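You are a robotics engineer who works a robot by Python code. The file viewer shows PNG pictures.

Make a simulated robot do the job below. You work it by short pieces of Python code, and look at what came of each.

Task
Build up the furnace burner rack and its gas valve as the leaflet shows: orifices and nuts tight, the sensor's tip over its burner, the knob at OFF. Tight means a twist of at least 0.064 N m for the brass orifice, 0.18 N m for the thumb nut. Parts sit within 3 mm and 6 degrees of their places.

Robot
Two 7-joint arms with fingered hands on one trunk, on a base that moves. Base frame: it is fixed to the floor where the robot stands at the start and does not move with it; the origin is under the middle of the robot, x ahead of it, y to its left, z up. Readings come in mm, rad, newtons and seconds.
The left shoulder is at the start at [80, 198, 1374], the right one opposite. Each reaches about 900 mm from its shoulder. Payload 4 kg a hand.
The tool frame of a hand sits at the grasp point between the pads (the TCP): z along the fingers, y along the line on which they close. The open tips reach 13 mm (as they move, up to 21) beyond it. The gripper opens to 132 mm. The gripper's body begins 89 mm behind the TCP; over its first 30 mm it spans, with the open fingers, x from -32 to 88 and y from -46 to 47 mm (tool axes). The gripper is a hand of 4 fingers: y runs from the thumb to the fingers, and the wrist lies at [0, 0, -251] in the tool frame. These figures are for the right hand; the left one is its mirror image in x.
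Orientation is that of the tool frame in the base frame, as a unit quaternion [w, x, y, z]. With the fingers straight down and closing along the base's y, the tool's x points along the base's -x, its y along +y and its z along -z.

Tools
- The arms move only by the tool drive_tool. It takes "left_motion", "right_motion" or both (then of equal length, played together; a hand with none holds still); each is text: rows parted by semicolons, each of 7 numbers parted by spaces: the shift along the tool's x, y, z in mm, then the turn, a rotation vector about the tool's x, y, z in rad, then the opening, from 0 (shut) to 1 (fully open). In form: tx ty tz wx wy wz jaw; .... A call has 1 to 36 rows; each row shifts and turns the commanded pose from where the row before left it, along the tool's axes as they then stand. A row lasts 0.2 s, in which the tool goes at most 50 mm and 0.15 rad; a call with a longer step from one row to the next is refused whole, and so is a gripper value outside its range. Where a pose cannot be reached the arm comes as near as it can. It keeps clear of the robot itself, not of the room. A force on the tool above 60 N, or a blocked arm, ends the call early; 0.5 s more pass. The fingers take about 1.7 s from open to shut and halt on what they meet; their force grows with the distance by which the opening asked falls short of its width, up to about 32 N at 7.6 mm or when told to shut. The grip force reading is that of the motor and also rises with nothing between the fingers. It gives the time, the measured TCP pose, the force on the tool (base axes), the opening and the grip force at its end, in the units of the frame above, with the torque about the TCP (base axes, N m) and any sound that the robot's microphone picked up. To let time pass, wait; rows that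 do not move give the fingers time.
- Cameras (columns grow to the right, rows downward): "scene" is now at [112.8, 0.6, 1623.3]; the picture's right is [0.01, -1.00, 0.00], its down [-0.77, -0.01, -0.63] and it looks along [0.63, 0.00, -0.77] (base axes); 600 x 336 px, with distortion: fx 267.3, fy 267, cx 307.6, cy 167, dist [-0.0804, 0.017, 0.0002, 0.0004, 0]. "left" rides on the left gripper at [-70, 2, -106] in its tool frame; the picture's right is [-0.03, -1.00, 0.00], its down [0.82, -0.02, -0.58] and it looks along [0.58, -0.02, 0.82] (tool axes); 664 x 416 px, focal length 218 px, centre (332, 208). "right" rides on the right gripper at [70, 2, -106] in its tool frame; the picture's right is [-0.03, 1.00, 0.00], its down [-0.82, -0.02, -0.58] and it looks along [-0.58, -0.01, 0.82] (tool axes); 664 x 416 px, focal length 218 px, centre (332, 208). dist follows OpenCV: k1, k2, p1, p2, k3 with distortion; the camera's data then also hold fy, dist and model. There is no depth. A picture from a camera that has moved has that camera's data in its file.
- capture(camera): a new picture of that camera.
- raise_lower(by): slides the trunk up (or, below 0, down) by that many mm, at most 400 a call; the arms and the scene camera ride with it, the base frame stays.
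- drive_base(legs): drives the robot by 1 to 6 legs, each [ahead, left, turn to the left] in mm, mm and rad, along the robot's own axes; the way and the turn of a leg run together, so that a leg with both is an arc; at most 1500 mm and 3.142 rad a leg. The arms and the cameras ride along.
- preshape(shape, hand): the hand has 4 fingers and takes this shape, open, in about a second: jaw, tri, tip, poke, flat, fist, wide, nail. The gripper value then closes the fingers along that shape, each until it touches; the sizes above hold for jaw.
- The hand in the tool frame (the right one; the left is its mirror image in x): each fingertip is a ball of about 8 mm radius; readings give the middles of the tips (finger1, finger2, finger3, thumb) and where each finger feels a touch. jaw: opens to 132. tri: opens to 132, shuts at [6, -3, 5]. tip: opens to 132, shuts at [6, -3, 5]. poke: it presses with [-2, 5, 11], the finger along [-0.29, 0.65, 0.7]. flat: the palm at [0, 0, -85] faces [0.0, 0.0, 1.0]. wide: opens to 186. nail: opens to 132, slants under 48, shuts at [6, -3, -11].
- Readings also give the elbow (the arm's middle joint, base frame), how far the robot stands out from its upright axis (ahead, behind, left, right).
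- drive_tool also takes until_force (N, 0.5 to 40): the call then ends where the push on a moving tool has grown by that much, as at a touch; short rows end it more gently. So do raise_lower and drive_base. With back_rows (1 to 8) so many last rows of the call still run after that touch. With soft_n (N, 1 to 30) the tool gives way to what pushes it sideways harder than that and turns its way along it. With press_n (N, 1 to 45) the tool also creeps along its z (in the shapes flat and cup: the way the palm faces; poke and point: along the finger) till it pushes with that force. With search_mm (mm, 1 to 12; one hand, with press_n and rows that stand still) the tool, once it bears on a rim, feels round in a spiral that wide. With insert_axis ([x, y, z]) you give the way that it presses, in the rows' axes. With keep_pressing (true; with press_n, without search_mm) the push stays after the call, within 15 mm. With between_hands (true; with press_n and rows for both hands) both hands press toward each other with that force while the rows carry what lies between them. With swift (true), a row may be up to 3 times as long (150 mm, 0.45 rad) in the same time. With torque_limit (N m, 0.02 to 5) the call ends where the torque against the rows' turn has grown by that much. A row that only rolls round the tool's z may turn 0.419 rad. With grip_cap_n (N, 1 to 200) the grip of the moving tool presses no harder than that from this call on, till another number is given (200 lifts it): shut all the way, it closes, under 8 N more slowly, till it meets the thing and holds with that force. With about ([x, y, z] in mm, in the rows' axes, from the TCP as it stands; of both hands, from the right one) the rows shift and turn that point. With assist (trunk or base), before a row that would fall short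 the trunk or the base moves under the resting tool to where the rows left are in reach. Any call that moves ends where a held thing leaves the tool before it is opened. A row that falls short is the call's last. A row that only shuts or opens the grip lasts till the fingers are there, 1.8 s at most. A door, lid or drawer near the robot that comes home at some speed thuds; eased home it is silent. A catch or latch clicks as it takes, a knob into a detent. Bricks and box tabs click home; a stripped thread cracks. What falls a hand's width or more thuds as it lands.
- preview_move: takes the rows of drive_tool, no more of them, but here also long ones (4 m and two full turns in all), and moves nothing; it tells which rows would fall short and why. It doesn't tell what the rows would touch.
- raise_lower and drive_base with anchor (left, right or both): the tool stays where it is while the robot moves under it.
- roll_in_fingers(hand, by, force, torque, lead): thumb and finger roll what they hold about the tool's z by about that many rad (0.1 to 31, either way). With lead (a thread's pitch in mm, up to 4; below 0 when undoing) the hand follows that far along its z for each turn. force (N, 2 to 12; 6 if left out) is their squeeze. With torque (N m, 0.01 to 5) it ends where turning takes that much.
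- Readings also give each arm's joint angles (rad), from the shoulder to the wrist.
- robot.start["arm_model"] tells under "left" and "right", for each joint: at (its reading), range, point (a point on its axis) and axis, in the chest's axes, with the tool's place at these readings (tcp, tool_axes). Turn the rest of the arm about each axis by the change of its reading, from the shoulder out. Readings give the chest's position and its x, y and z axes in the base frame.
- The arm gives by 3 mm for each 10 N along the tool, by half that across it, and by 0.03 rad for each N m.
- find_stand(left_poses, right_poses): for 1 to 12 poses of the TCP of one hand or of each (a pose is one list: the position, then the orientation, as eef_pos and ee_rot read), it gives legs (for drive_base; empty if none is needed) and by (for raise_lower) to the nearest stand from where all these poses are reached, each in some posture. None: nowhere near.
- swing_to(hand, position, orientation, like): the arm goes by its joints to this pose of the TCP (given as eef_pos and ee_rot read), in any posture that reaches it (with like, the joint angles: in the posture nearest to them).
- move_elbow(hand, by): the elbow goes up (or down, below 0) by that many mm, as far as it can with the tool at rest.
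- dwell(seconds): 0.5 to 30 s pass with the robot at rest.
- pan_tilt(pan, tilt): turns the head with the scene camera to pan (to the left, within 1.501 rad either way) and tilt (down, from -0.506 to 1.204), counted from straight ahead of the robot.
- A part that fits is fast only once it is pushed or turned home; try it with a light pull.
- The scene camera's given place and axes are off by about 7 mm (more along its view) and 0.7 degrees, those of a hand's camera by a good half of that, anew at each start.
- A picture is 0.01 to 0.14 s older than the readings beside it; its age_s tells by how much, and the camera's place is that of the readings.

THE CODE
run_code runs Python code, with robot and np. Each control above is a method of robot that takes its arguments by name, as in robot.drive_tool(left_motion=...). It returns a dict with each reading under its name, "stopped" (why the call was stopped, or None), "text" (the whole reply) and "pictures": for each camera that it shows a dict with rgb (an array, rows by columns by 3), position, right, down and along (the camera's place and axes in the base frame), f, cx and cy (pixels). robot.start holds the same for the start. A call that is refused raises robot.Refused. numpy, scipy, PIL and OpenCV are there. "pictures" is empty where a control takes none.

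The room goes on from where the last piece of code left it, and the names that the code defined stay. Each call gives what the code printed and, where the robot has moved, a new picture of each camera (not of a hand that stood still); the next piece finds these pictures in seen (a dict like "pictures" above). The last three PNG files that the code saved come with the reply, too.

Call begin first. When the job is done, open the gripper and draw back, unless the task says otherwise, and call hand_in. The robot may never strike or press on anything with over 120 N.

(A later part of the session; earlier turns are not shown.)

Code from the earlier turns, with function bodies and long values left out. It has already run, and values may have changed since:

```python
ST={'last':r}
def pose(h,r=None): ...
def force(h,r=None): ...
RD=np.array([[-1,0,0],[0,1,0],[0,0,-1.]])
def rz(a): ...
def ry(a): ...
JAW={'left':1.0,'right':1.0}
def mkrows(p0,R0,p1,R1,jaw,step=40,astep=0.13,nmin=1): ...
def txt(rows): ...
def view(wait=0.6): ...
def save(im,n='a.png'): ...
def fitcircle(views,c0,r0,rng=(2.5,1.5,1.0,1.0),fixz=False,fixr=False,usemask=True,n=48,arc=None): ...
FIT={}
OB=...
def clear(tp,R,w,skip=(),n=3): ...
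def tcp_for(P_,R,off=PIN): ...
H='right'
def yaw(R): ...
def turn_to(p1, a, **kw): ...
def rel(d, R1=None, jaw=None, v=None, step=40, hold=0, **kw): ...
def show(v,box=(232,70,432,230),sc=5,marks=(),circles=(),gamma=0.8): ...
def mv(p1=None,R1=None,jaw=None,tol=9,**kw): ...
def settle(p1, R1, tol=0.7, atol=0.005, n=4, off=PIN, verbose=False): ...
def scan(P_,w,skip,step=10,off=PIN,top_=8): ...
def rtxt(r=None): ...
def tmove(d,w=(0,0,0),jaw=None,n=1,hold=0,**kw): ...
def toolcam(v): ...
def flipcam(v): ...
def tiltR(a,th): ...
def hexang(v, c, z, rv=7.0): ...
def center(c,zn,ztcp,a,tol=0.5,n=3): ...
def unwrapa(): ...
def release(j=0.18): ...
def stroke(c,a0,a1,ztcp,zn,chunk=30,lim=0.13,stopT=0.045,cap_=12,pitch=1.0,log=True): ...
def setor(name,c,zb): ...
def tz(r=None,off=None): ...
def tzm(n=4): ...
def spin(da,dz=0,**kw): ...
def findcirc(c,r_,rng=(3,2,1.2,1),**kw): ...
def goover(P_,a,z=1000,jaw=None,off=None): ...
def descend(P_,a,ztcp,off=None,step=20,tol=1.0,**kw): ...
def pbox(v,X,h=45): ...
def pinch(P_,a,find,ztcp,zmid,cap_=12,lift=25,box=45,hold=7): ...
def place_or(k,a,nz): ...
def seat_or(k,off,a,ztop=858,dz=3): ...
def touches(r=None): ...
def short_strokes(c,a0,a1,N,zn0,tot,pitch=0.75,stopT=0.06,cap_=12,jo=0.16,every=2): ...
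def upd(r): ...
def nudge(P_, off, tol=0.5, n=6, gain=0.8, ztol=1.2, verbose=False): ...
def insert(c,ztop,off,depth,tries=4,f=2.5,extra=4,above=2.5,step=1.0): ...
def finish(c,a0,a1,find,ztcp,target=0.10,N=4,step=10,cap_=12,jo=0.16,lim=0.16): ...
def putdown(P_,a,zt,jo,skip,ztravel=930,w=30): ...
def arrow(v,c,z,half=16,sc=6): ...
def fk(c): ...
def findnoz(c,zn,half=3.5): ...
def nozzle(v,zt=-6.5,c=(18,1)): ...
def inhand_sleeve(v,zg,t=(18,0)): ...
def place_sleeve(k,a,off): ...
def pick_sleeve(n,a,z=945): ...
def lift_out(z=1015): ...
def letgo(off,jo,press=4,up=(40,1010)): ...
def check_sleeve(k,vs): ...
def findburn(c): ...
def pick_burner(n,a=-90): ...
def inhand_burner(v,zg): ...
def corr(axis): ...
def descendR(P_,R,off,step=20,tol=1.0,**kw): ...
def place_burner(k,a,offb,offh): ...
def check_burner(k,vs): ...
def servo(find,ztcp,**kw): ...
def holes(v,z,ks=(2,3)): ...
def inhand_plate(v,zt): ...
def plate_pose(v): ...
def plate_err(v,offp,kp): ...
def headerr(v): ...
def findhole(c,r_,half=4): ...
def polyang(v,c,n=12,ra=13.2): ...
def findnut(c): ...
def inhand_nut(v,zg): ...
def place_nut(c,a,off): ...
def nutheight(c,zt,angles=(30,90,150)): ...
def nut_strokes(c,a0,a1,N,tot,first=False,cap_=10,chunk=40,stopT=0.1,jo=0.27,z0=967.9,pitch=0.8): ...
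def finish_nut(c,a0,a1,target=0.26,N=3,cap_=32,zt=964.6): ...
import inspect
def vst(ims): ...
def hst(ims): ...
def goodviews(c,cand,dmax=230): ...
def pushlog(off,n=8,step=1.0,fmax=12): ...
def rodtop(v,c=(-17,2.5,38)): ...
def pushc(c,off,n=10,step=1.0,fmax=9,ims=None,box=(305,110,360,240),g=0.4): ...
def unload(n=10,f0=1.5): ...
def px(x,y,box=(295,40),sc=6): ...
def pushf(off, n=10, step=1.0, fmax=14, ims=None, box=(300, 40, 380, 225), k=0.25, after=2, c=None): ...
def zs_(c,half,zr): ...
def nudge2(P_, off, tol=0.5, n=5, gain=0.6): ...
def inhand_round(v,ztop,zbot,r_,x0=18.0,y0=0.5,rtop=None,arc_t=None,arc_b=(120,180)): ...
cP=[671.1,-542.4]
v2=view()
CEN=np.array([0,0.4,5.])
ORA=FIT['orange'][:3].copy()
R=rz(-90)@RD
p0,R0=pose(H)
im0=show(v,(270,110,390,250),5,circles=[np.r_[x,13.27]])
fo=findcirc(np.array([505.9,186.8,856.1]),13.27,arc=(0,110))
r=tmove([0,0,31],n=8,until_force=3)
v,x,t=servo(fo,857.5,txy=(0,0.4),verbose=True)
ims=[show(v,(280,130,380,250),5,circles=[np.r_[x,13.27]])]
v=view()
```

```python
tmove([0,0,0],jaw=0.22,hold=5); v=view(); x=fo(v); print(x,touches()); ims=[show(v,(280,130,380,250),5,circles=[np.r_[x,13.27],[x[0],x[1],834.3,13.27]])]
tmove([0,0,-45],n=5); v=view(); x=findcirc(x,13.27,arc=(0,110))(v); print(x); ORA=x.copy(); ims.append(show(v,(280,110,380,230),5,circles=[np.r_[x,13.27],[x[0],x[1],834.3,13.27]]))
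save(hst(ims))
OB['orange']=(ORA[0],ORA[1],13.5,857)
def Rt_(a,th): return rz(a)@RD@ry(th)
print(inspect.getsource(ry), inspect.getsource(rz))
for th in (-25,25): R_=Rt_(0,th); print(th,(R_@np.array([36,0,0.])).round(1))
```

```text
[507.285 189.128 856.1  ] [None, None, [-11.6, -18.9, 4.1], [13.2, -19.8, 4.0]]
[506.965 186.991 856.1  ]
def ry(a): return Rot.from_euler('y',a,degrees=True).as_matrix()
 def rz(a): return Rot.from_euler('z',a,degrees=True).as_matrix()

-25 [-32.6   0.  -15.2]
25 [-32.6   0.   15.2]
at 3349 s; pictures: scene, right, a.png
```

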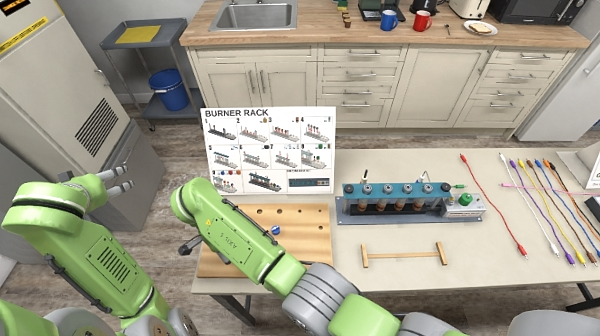

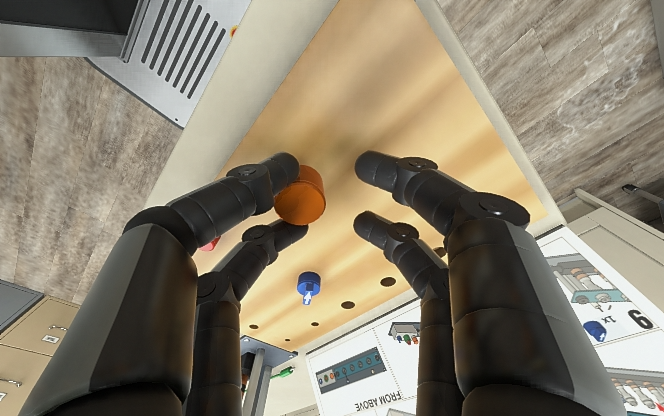

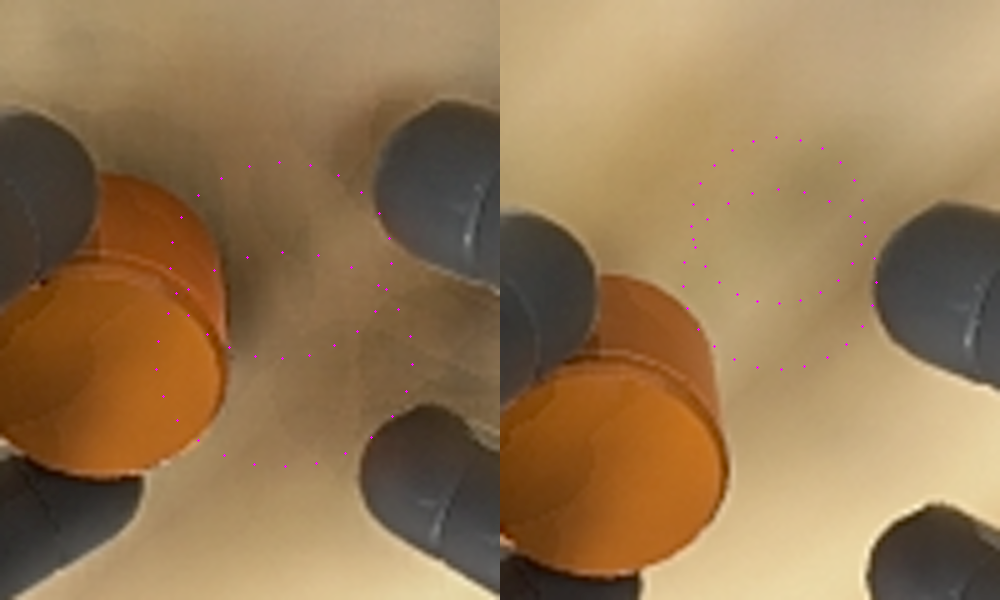

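```python
rtxt()
f=flipcam(v); a_,e_,_=fitcircle([f],[0,-17.5,856.1-857.4],13.27,rng=(4,3,2,1),fixz=True,fixr=True,usemask=False,arc=(0,130),n=96); print(a_,e_)
tmove([0,0,38],n=8,until_force=3); r=tmove([0,0,9],n=9,until_force=1.5); v=view(); print(r['stopped'],v['tp']); rtxt()
save(show(flipcam(v),(250,130,380,250),6,circles=[a_]))
```

```text
time_s: 3349.4
right_eef_pos: [579.0, -43.3, 902.4]
right_force: [0.9, 0.2, -0.3]
right_mean force: [-0.23, -0.11, 0.02]
right_ft_torque: [-0.01, 0.0, 0.0]
right_grip_width: 29.0
right_gripper_force: 0.8
right_fingertips: [[17.3, 20.9, 5.2], [-18.0, 22.0, 4.9], [-17.4, -19.9, 4.8], [17.7, -22.4, 4.8]]
right_touch: [-, -, [-12.4, -19.2, 3.8], [13.0, -19.6, 4.0]]
right_joint angles: [-0.929, 0.363, 0.599, 0.766, 2.4, 2.145, 2.541]
[  0.141 -15.423  -1.3    13.27 ] 0.31
stopped in row 9 (right hand): the force on the tool changed by as much as was asked; the commanded pose now lies on the row's line, as far along as the tool got [504.765 184.987 856.19 ]
time_s: 3354.5
right_eef_pos: [576.5, -41.2, 856.7]
right_force: [-0.1, -0.6, 0.8]
right_mean force: [0.19, -0.48, 0.56]
right_ft_torque: [-0.03, -0.03, -0.01]
right_grip_width: 29.1
right_gripper_force: 0.7
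right_fingertips: [[17.3, 20.9, 5.2], [-18.0, 22.0, 4.9], [-17.4, -19.9, 4.8], [17.7, -22.4, 4.8]]
right_touch: [-, -, [-12.2, -19.7, 3.5], [12.7, -19.8, 2.7]]
right_joint angles: [-0.929, 0.415, 0.457, 0.74, 2.496, 1.972, 2.637]
at 3354 s; pictures: scene, right, a.png
```

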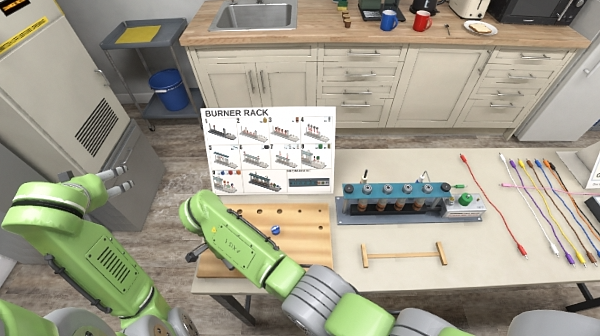

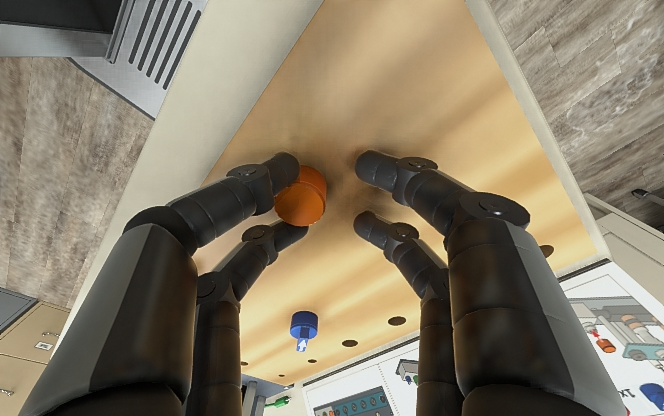

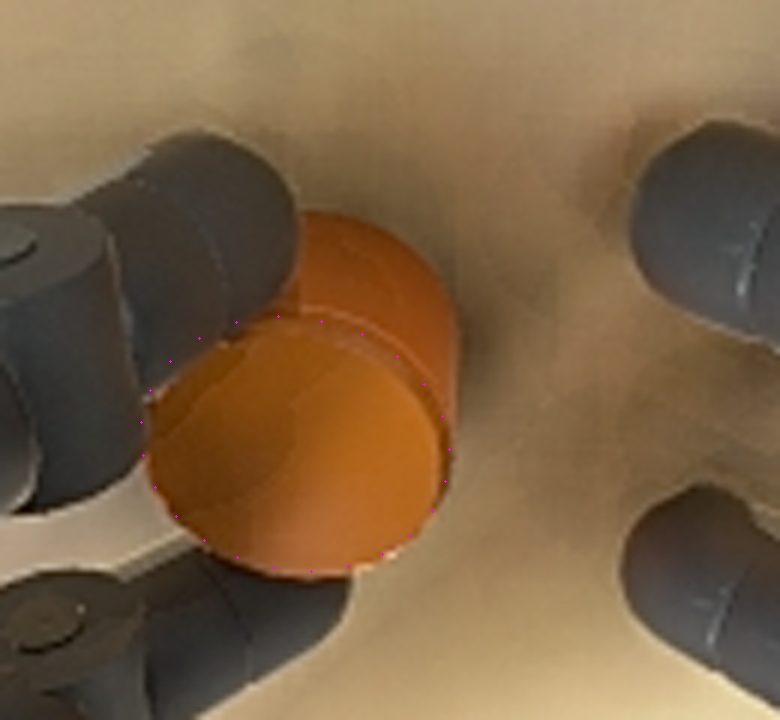

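```python
tmove([0,0,-0.6]); tmove([0,0,0],jaw=0,hold=7,grip_cap_n=14); v0=view(); rtxt(); zgO=v0['tp'][2]
tmove([0,0,-6],n=3); v1=view(); rtxt()
def fit_or(v,z=None):
    f=flipcam(v); a_,e_,_=fitcircle([f],[0,0,856.1-zgO if z is None else z],13.27,rng=(4,3,2,1),fixz=True,fixr=True,usemask=False,arc=(0,75),n=120); print(a_.round(2),e_); return a_
A0=fit_or(v0); A1=fit_or(v1)
save(hst([show(flipcam(v_),(285,140,375,250),7,circles=[A]) for v_,A in ((v0,A0),(v1,A1))]))
```

```text
time_s: 3357.5
right_eef_pos: [575.6, -42.2, 856.2]
right_force: [0.0, -0.4, 1.1]
right_mean force: [-0.09, -0.13, 1.21]
right_ft_torque: [-0.01, -0.03, 0.0]
right_grip_width: 0.0
right_gripper_force: 14.5
right_fingertips: [[17.3, 3.2, 4.6], [-17.8, 5.1, 4.5], [-18.9, -7.4, 5.1], [19.4, -4.7, 5.0]]
right_joint angles: [-0.929, 0.415, 0.459, 0.74, 2.494, 1.974, 2.637]
time_s: 3359.1
right_eef_pos: [577.5, -39.3, 862.1]
right_force: [-0.9, 0.0, -0.2]
right_mean force: [-0.34, -0.14, 0.0]
right_ft_torque: [0.01, 0.03, -0.01]
right_grip_width: 0.0
right_gripper_force: 14.2
right_fingertips: [[18.5, 3.4, 5.2], [-17.9, 3.4, 4.8], [-18.9, -7.4, 5.1], [19.4, -4.7, 5.0]]
right_joint angles: [-0.929, 0.412, 0.473, 0.745, 2.484, 1.997, 2.623]
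[-0.36 -2.    0.2  13.27] 0.2
[-0.19 -2.16  0.2  13.27] 0.18
at 3359 s; pictures: scene, right, a.png
```

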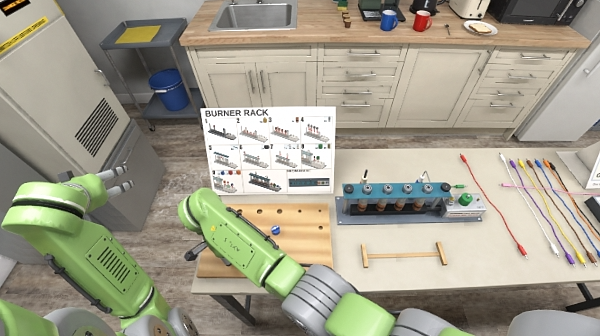

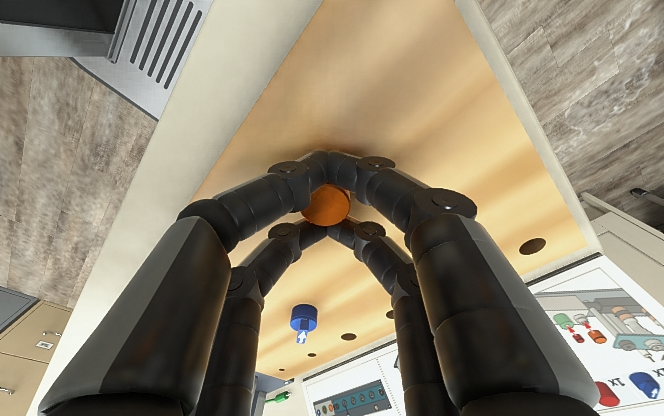

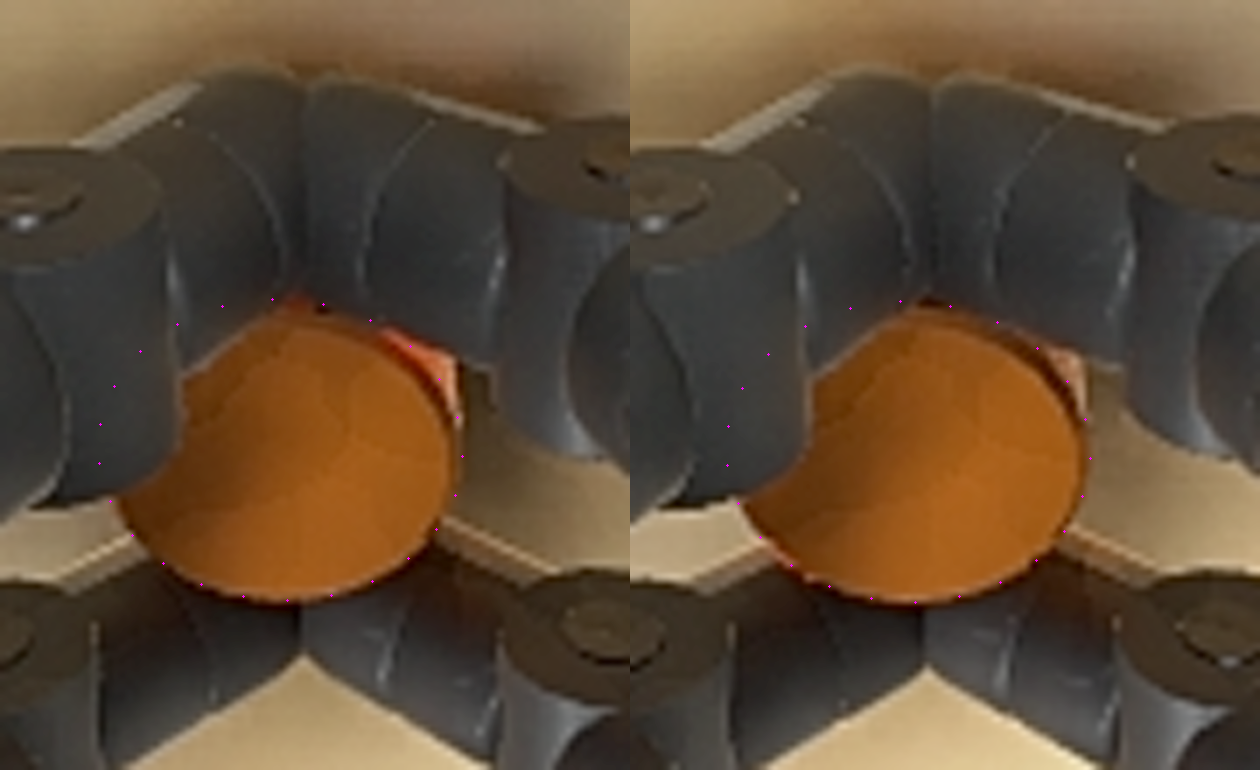

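```python
tmove([0,0,4.5],n=3)
offO=np.array([0.2,-2.1,21.6])
v=pushf(offO,n=8,step=1.0,fmax=7,k=0.2); A=fit_or(v); im=[show(flipcam(v),(285,140,375,250),6,circles=[A])]
unload(); tmove([0,0,-25],n=5); v=view(); A=fit_or(v); im.append(show(flipcam(v),(285,140,375,250),6,circles=[A])); save(hst(im)); rtxt()
```

```text
0 [505.  183.7 835.6] [ 0.2  0.  -0. ]
1 [504.1 185.3 834. ] [-0.6 -0.1  0.5]
2 [504.1 185.3 833.7] [-0.3  0.2  1.7]
3 [503.5 184.1 833.1] [-0.9 -0.4  3.6]
4 [503.5 184.2 833. ] [-0.4 -0.8  3.7]
5 [503.6 184.1 832.7] [-0.8  0.2  5.4]
6 [504.2 184.8 833.1] [-0.6 -1.4  7.4]
[ 1.16 -2.37  0.2  13.27] 0.26
unloaded [0.2 0.1 0.8] [504.9 185.5 855.5]
[ 0.19 -2.14  0.2  13.27] 0.21
time_s: 3372.3
right_eef_pos: [576.6, -41.1, 879.3]
right_force: [0.9, 1.6, 0.0]
right_mean force: [0.19, 0.03, 0.2]
right_ft_torque: [0.01, 0.04, 0.02]
right_grip_width: 0.0
right_gripper_force: 14.0
right_fingertips: [[18.5, 3.4, 5.2], [-17.9, 3.4, 4.8], [-18.9, -7.4, 5.1], [19.4, -4.7, 5.0]]
right_joint angles: [-0.93, 0.389, 0.522, 0.768, 2.443, 2.07, 2.587]
at 3372 s; pictures: scene, right, a.png
```

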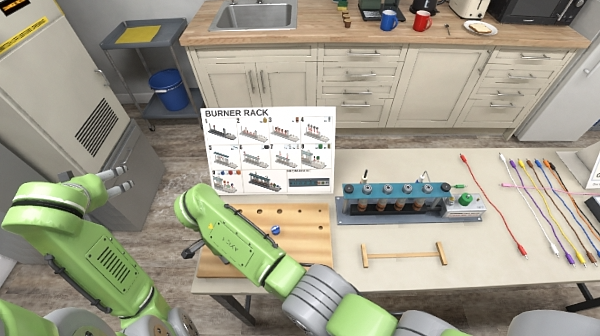

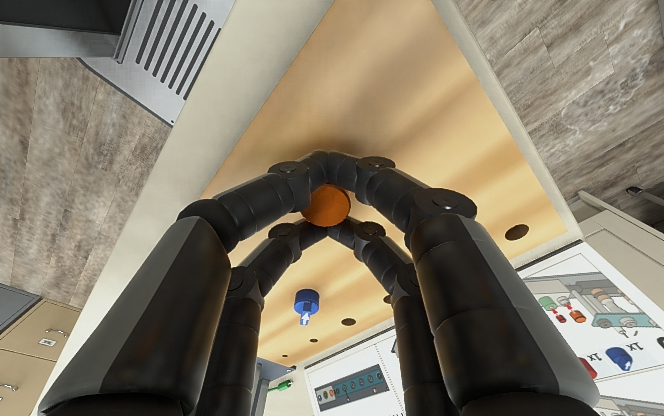

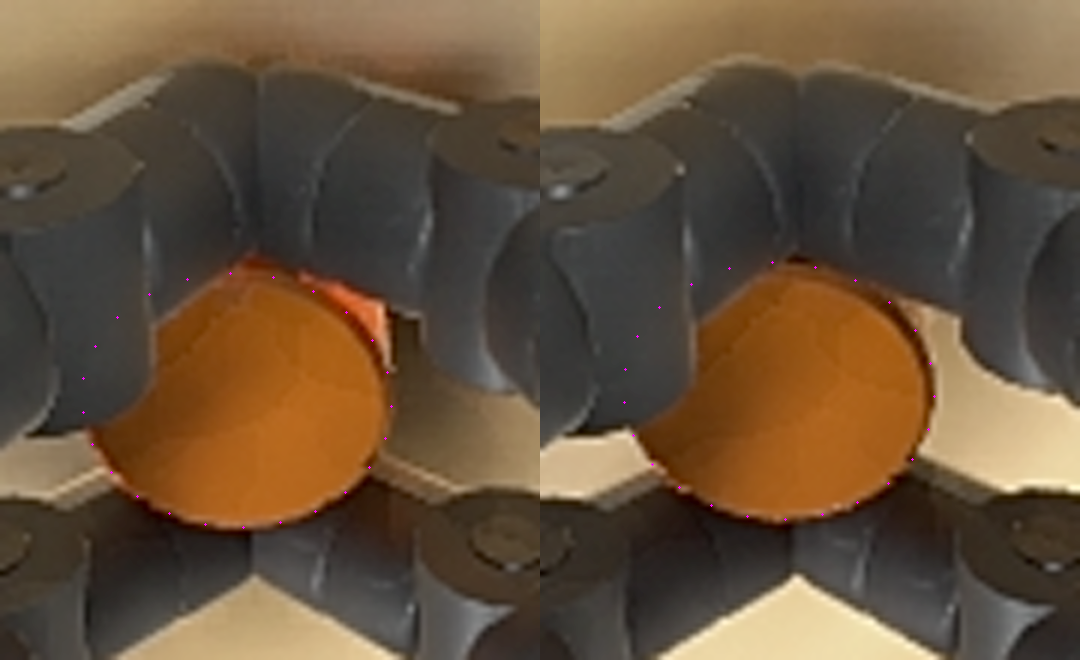

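```python
offO=np.array([0.0,-2.15,21.4]); R=rz(-90)@RD; cT=[670.6,-494.3]
p0,R0=pose(H); mv([p0[0],p0[1],945],R0,step=20); turn_to([590,0,1020],-60,step=25); turn_to([600,-330,1035],-80,step=25)
goover([cT[0],cT[1]-5],-90,z=1035,off=offO); v=view(); A=fit_or(v)
v=descendR([cT[0],cT[1]-5,965],R,offO,step=15,until_force=4); x=fitcircle([v],[*cT,894.2],7.03,rng=(2,1.5,1),fixz=True,fixr=True,usemask=False); print(x)
im=[show(v,(262,60,402,260),4,circles=[np.r_[cT,894.2,7.03],np.r_[cT,883,13]])]
v=descendR([cT[0],cT[1]-4,915],R,offO,step=10,until_force=3); A=fit_or(v); im.append(show(v,(262,60,402,260),4,circles=[np.r_[cT,894.2,7.03],np.r_[cT,883,13]])); print(force(H).round(1))
save(hst(im))
```

```text
[-0.03 -2.09  0.2  13.27] 0.18
(array([ 670.369, -494.152,  894.2  ,    7.03 ]), 0.18, 1)
[-0.05 -2.07  0.2  13.27] 0.14
[-0.1  0.1 -0.5]
at 3391 s; pictures: scene, right, a.png
```

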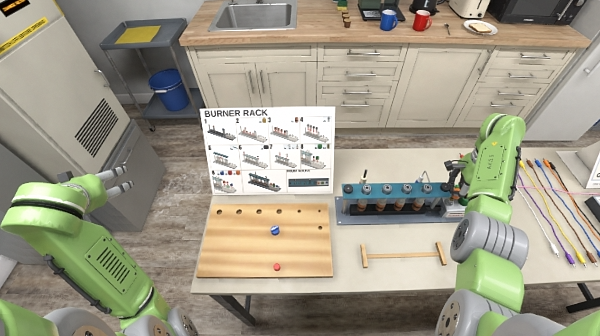

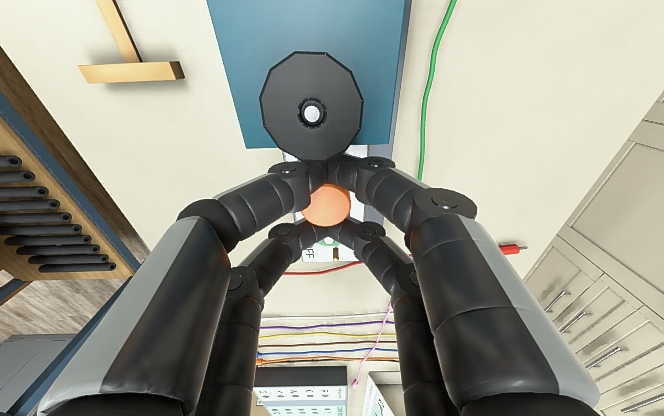

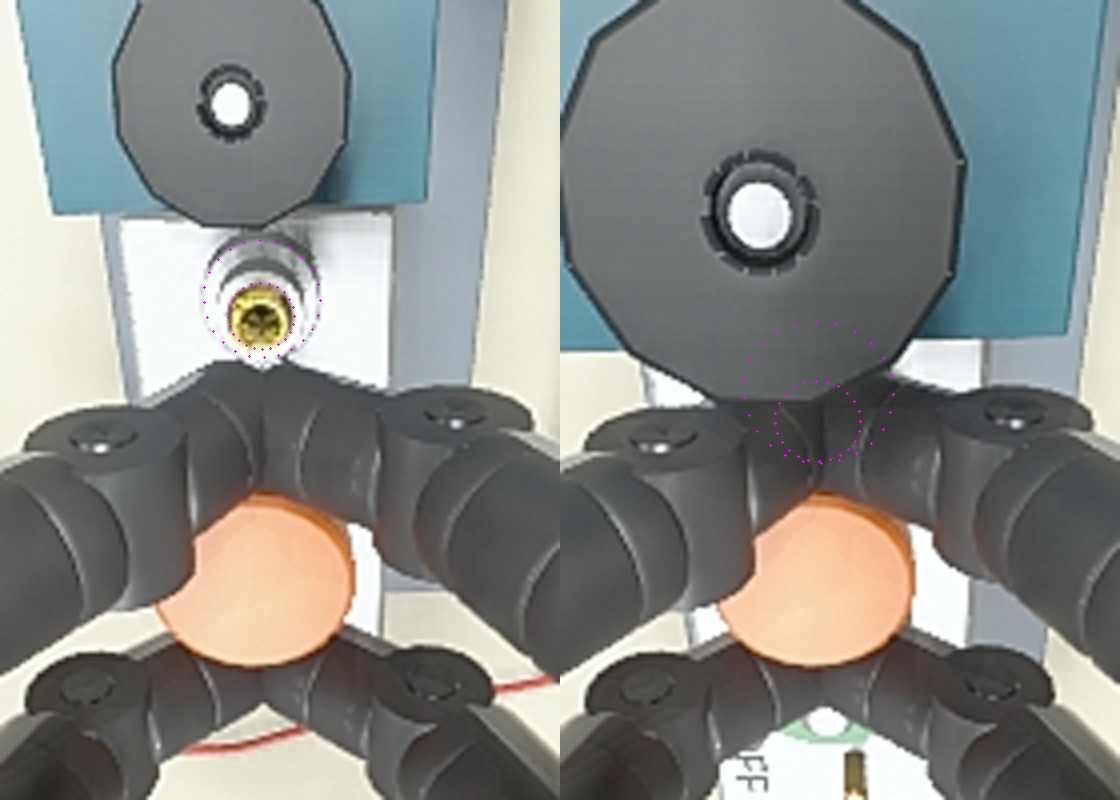

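```python
cT=[670.5,-494.3]
v=view(); r=rel([*(np.array(cT)-(v['tp']+v['tR']@offO)[:2]),-8],v=v,step=2,until_force=2.5); print(r['stopped'])
v,e=nudge2([*cT,902],offO); print(e,ST['last']['right_mean force'])
v=pushf(offO,n=14,step=1.0,fmax=3.5,c=cT,k=0.35)
save(show(v,(222,20,442,300),4))
```

```text
None
[-1.061  0.568 -0.147] [-0.49, 0.17, 0.22]
0 [ 670.7 -494.2  901.6] [ 0.3 -0.3  0. ]
1 [ 670.7 -494.1  901.6] [-0.2 -0.4  0. ]
2 [ 670.8 -495.   897.9] [ 0.  -0.1  0. ]
3 [ 670.6 -495.8  898.5] [-0.2  0.1 -0.3]
4 [ 671.5 -493.4  898. ] [-0.1 -0.1 -0.1]
5 [ 671.3 -494.4  897.1] [0.4 0.3 0.1]
6 [ 669.3 -494.   895. ] [ 0.3  0.1 -0.2]
7 [ 670.2 -493.3  894.3] [-0.  -0.1 -0.4]
8 [ 670.2 -493.6  894.7] [ 0.3 -0.  -0.3]
9 [ 670.1 -493.6  892.9] [ 0.1 -0.2 -0.1]
10 [ 669.9 -493.4  891.9] [ 0.  -0.2  0.1]
11 [ 669.7 -495.8  891.3] [-0.2  1.1 -0.1]
12 [ 670.8 -494.6  890.8] [-0.   0.   0.4]
13 [ 671.8 -494.5  888.8] [-0.2 -0.1 -0.2]
at 3412 s; pictures: scene, right, a.png
```

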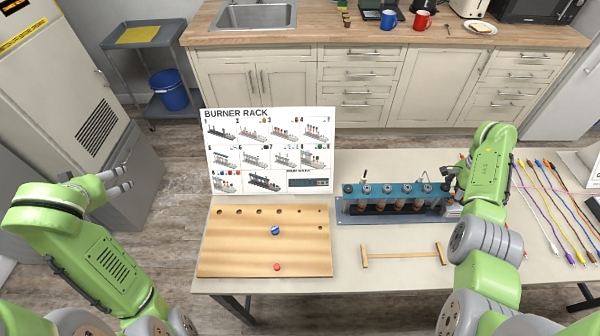

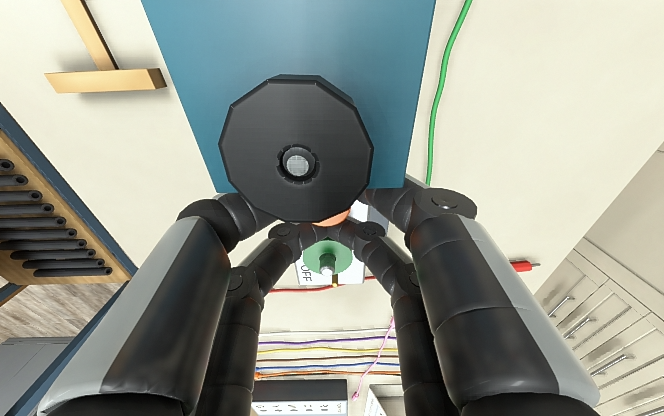

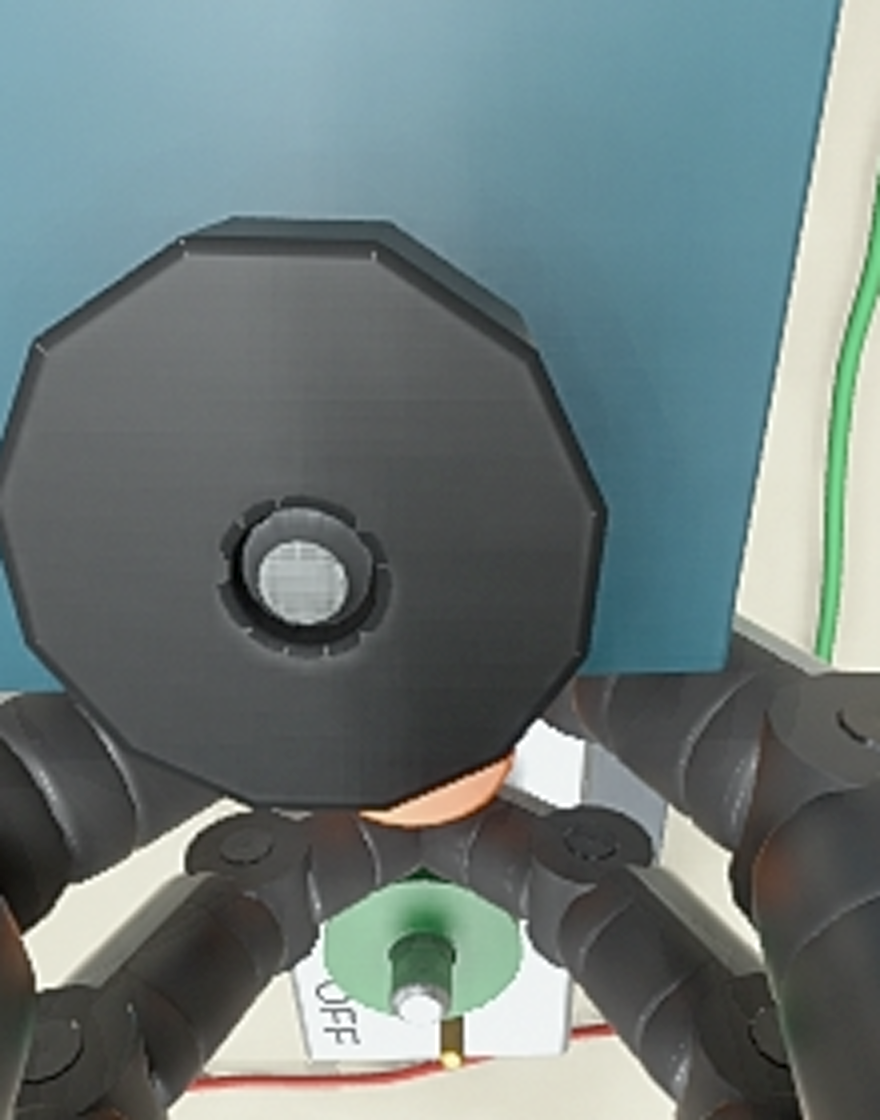

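```python
v=pushf(offO,n=20,step=1.0,fmax=13,c=cT,k=0.3)
save(show(v,(222,120,442,320),4))
```

```text
0 [ 670.9 -494.4  887.6] [-0.2  0.4  0.1]
1 [ 670.3 -493.9  887.4] [-0.5 -0.2  0.3]
2 [ 671.2 -493.3  886.4] [-0.4 -0.   0.2]
3 [ 669.7 -495.6  886. ] [-0.1 -0.5 -0.1]
4 [ 670.8 -494.   885.1] [-0.1 -0.2  0.2]
5 [ 671.  -494.3  884.6] [0.2 0.3 0.9]
6 [ 670.4 -494.9  883.9] [-0.2  0.4  2.9]
7 [ 670.4 -494.9  883.9] [-0.5  0.7  3. ]
8 [ 670.5 -494.9  883.5] [-0.4  0.4  5. ]
9 [ 669.7 -492.9  881.1] [-0.4 -1.1  6. ]
10 [ 670.  -492.9  880.8] [-1.4  0.   6.7]
11 [ 670.3 -493.   880.6] [-2.8  0.6  8.1]
  >> 3423.8 {'heard': 'snap'}
12 [ 670.8 -494.4  882.1] [-2.2  0.3  9.5]
13 [ 670.9 -494.5  881.9] [-2.  -0.2 11. ]
14 [ 670.2 -494.8  881.6] [ 0.3 -1.1 10.5]
at 3426 s; pictures: scene, right, a.png
```

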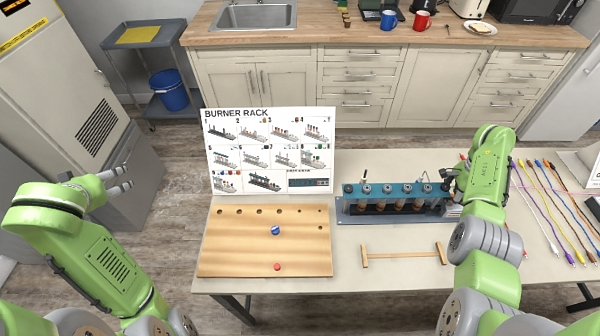

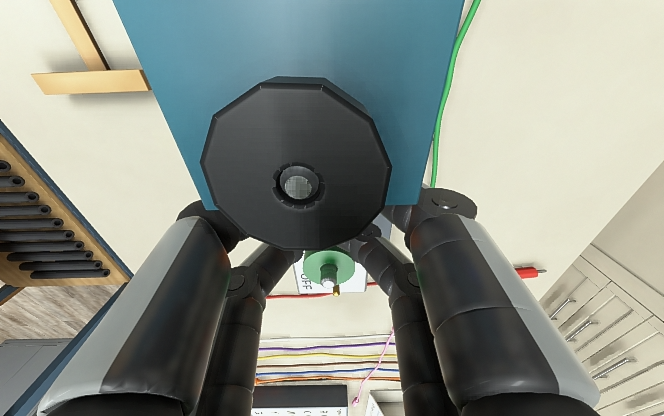

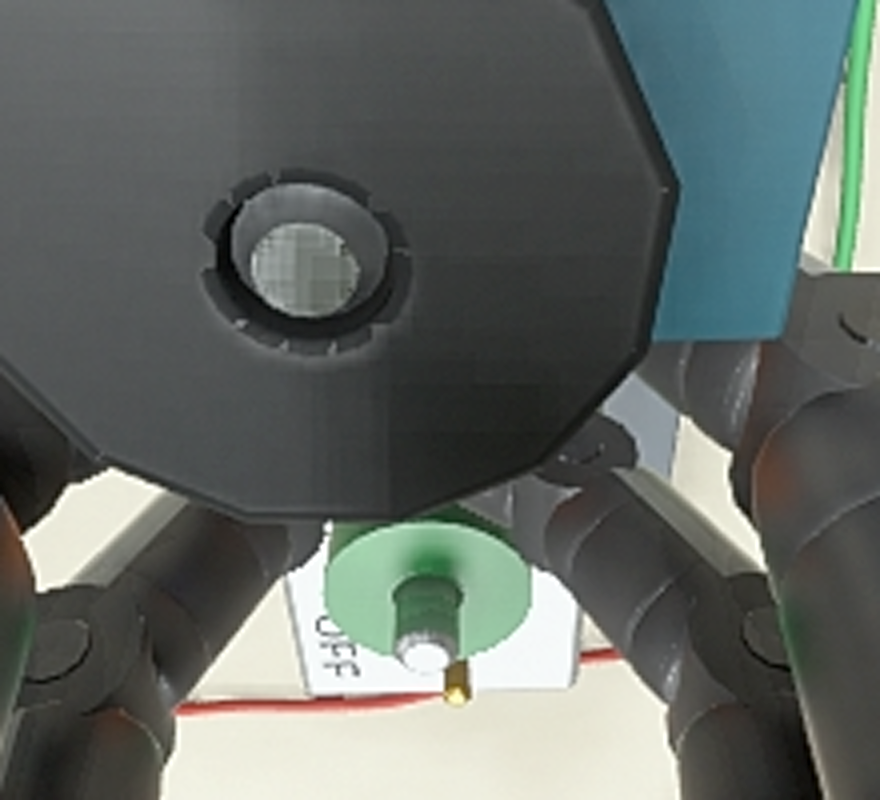

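```python
unload()
tmove([0,0,0],jaw=0.23,hold=6); v1=view(); print(touches(),ST['last']['right_mean force'],ST['last']['right_grip_width'])
if touches() is None:
    r=tmove([-3,0,-24],n=8,until_force=3); print(r['stopped']); r=tmove([-2,0,-30],n=5,until_force=3); print(r['stopped'],touches())
    p0,R0=pose(H); mv([p0[0],p0[1],1000],R0); v2=view()
    save(hst([show(v1,(222,120,442,320),4),show(v2,pbox(v2,[*cT,905],60),6,circles=[[*cT,905,13.27]])]))
```

```text
unloaded [ 0.9 -1.2  0.8] [ 672.2 -494.4  902.1]
None [0.2, -0.13, -0.19] 30.9
None
None None
at 3440 s; pictures: scene, right, a.png
```

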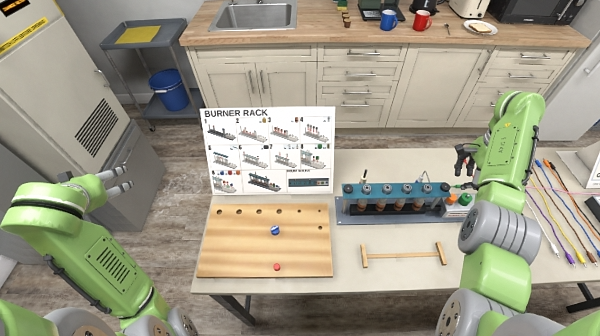

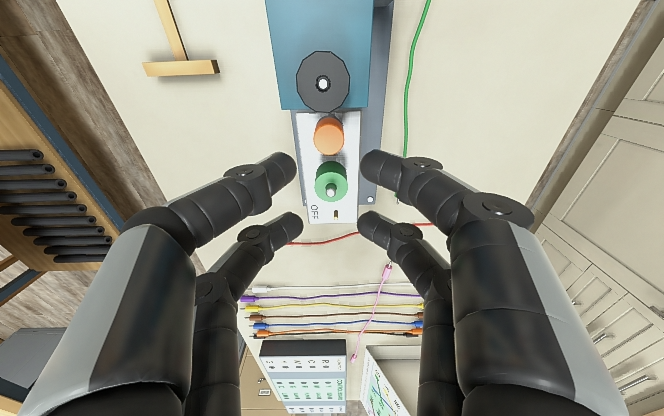

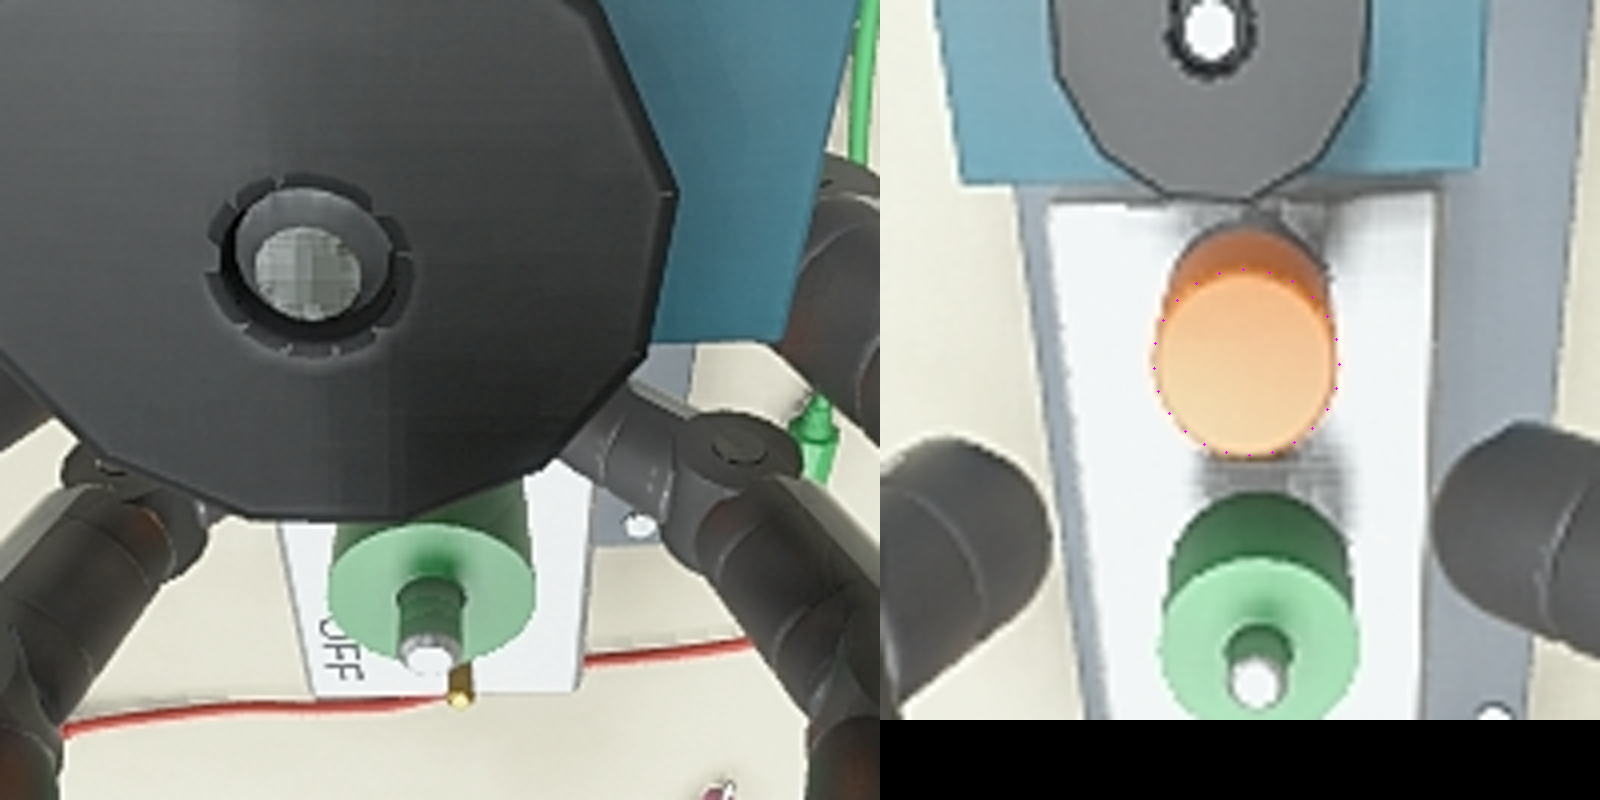

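```python
OB['orange']=(670.5,-494.3,13.5,906); RED=FIT['red'][:3].copy()
p0,R0=pose(H); mv([p0[0],p0[1],1035],R0)
turn_to([600,-330,1035],-70); turn_to([590,-20,1005],-45,jaw=0.22); turn_to([530,40,925],-30)
goover(RED,-30,z=910,jaw=0.22)
print(clear(tcp_for([*RED[:2],848],rz(-30)@RD),rz(-30)@RD,30,['red'],2))
v,t,zg=pinch(RED,-30,findcirc(RED,8.68,arc=(0,110)),853.3,885,cap_=16,lift=25,box=40); print(t,zg); zgR=zg
```

```text
[(44.9, 'knobf1'), (45.3, 'knob')]
  servo [475.8  47.7 849.5] [-0.2 -0.6] 0.2
  servo [476.5  47.8 849.5] [0.1 0.6] 0.7
touch None
grip 16.1 [[17.9, 7.4, 3.7], None, None, [17.6, -8.1, 4.0]] [491.995  38.33  853.972]
[[18.2, 8.0, 4.4], None, None, [17.3, -8.7, 3.1]] 15.4
[18.084  0.575  4.508] 853.9717511926533
at 3460 s; pictures: scene, right, a.png
```

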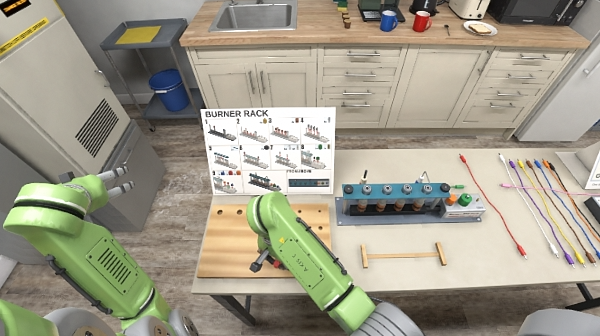

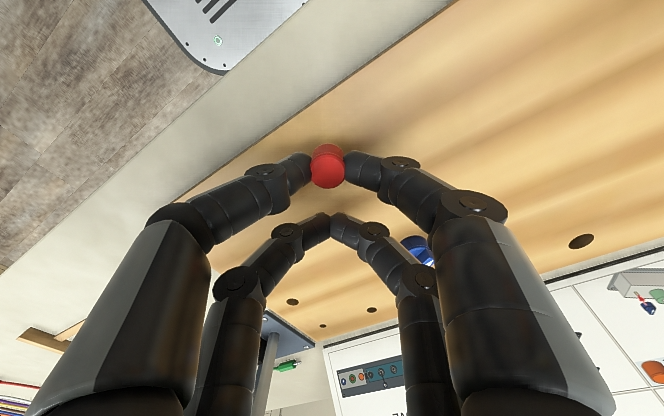

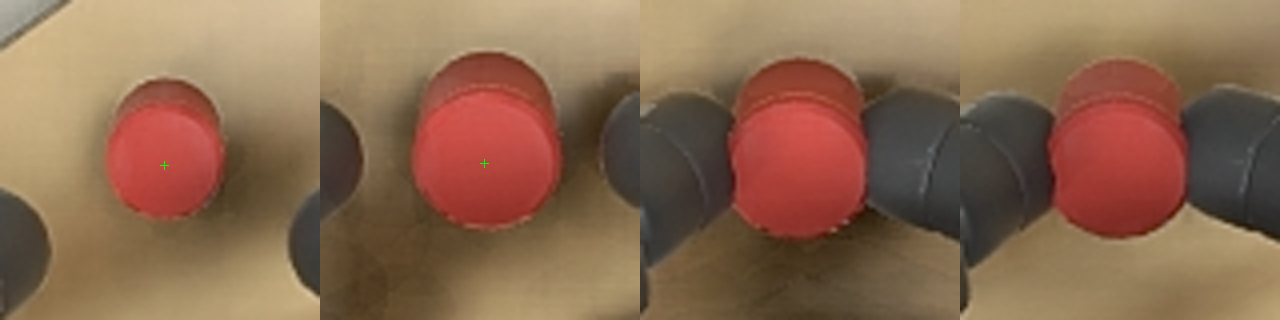

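```python
v=view(); ot,ob,im=inhand_round(v,849.5-zgR,834.3-zgR,8.68,arc_t=(0,70),arc_b=(125,180))
p0,R0=pose(H); mv([p0[0],p0[1],925],R0,step=20); turn_to([590,-10,1010],-50,step=25); turn_to([600,-330,1035],-80,step=25)
goover(cP,-90,z=1035,off=ob); v=descend(cP,-90,975,off=ob); ot,ob,im2=inhand_round(v,849.5-zgR,834.3-zgR,8.68,arc_t=(0,70),arc_b=(125,180))
x=fitcircle([v],[*cP,912.8],4.73,rng=(2,1.5,1),fixz=True,fixr=True,usemask=False); x2=fitcircle([v],[*cP,902.2],17,rng=(2,1.5,1),fixz=True,fixr=True,usemask=False,arc=(70,180)); print(x,x2,touches())
save(hst([im,im2,show(v,(272,40,392,220),4,circles=[np.r_[cP,912.8,4.7],np.r_[cP,902.2,17]])]))
```

```text
top [-16.2   -0.2   -4.47   8.68] 0.19 bot [-17.    -0.1  -19.67   8.68] 0.11
top [-15.97   0.05  -4.47   8.68] 0.11 bot [-16.96   0.01 -19.67   8.68] 0.12
(array([ 672.035, -541.862,  912.8  ,    4.73 ]), 0.17, 1) (array([ 671.561, -543.456,  902.2  ,   17.   ]), 0.25, 1) [[18.0, 7.6, 4.5], None, None, [18.7, -9.1, 3.8]]
at 3474 s; pictures: scene, right, a.png
```

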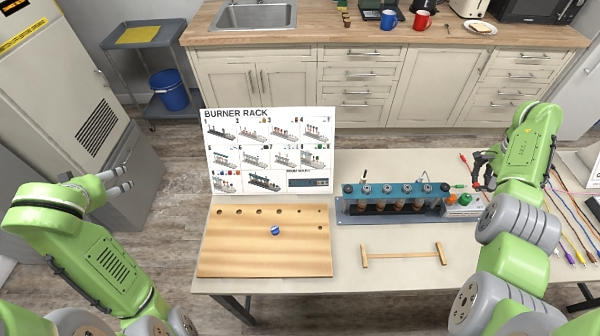

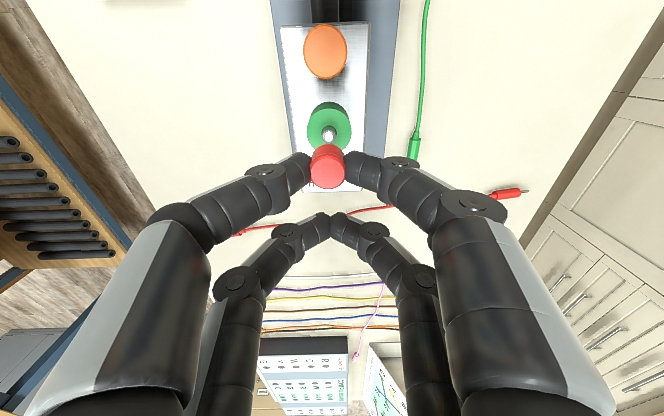

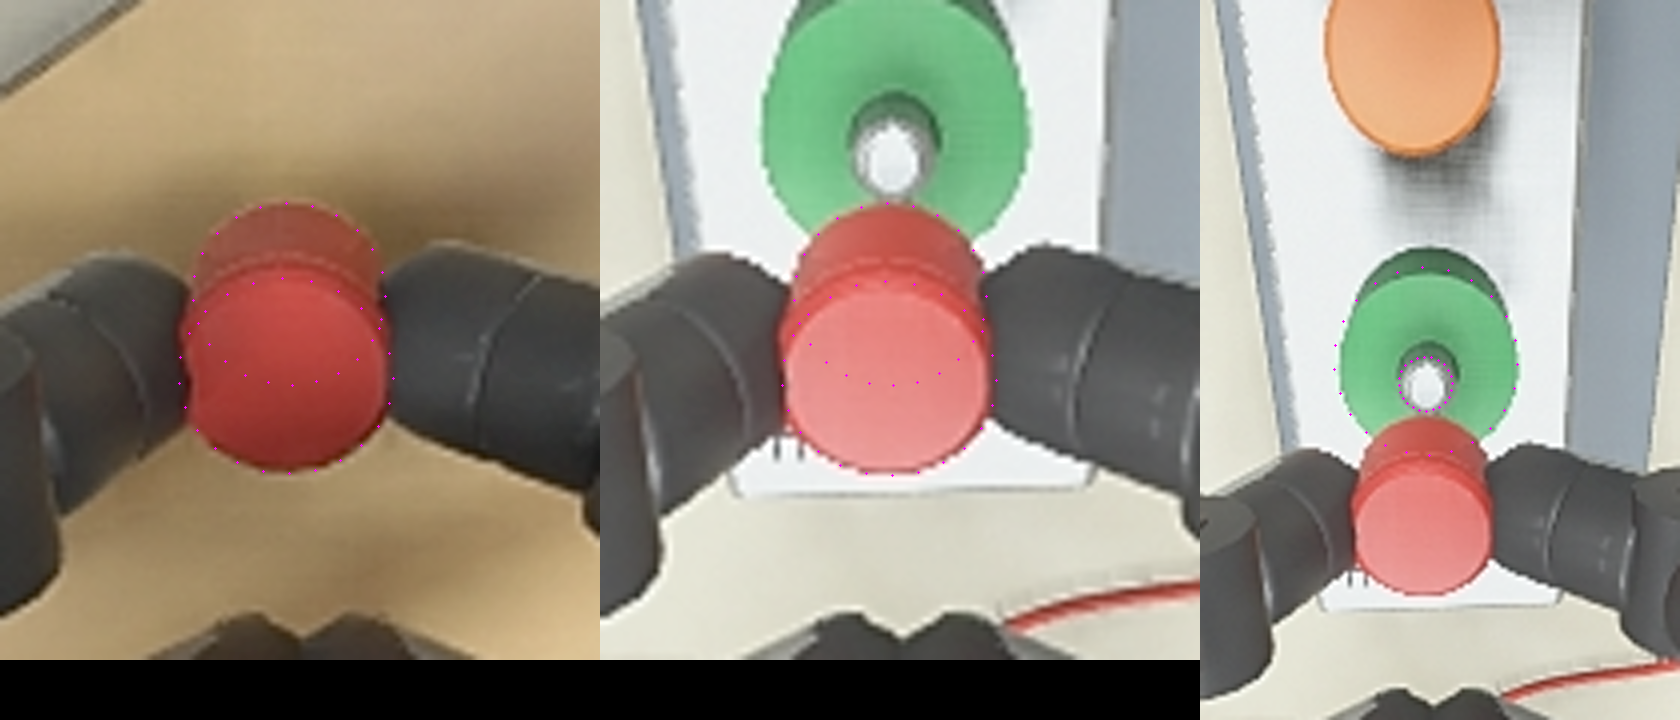

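```python
offR=np.array([17.5,-0.1,18.7]); cP=[671.2,-542.3]; R=rz(-90)@RD
v=descendR([*cP,925],R,offR,step=12,until_force=4)
v,e=nudge2([*cP,917],offR); print(e); ims=[show(v,(300,100,360,200),3,circles=[np.r_[cP,902.2,17]])]
v=pushf(offR,n=12,step=1.0,fmax=3.5,c=cP,k=0.35,ims=ims,box=(300,100,360,200))
save(hst([ims[0]]+ims[-8:]))
```

```text
[-0.174  0.338  0.452]
0 [ 671.9 -543.6  915.8] [-0.2  0.2  0. ]
1 [ 672.2 -543.2  915.6] [0.  0.2 0.2]
2 [ 672.2 -541.3  913.4] [ 0.   0.2 -0.4]
3 [ 671.6 -541.5  912.9] [-0. -0. -0.]
4 [ 671.1 -541.6  912.4] [-0.  -0.2  0.1]
5 [ 670.7 -542.7  910.8] [-0.2  0.1  0.2]
6 [ 670.3 -541.6  909.1] [-0.   0.3 -0.4]
7 [ 670.2 -541.7  909.1] [ 0.4  0.3 -0.4]
8 [ 671.7 -541.3  908.3] [ 0.1 -0.1  0.3]
9 [ 673.1 -543.6  906.5] [0.1 0.  0.2]
10 [ 670.4 -542.5  905.2] [ 0.3 -0.  -0.5]
11 [ 671.3 -541.9  904.5] [0.1 0.1 0.2]
at 3495 s; pictures: scene, right, a.png
```

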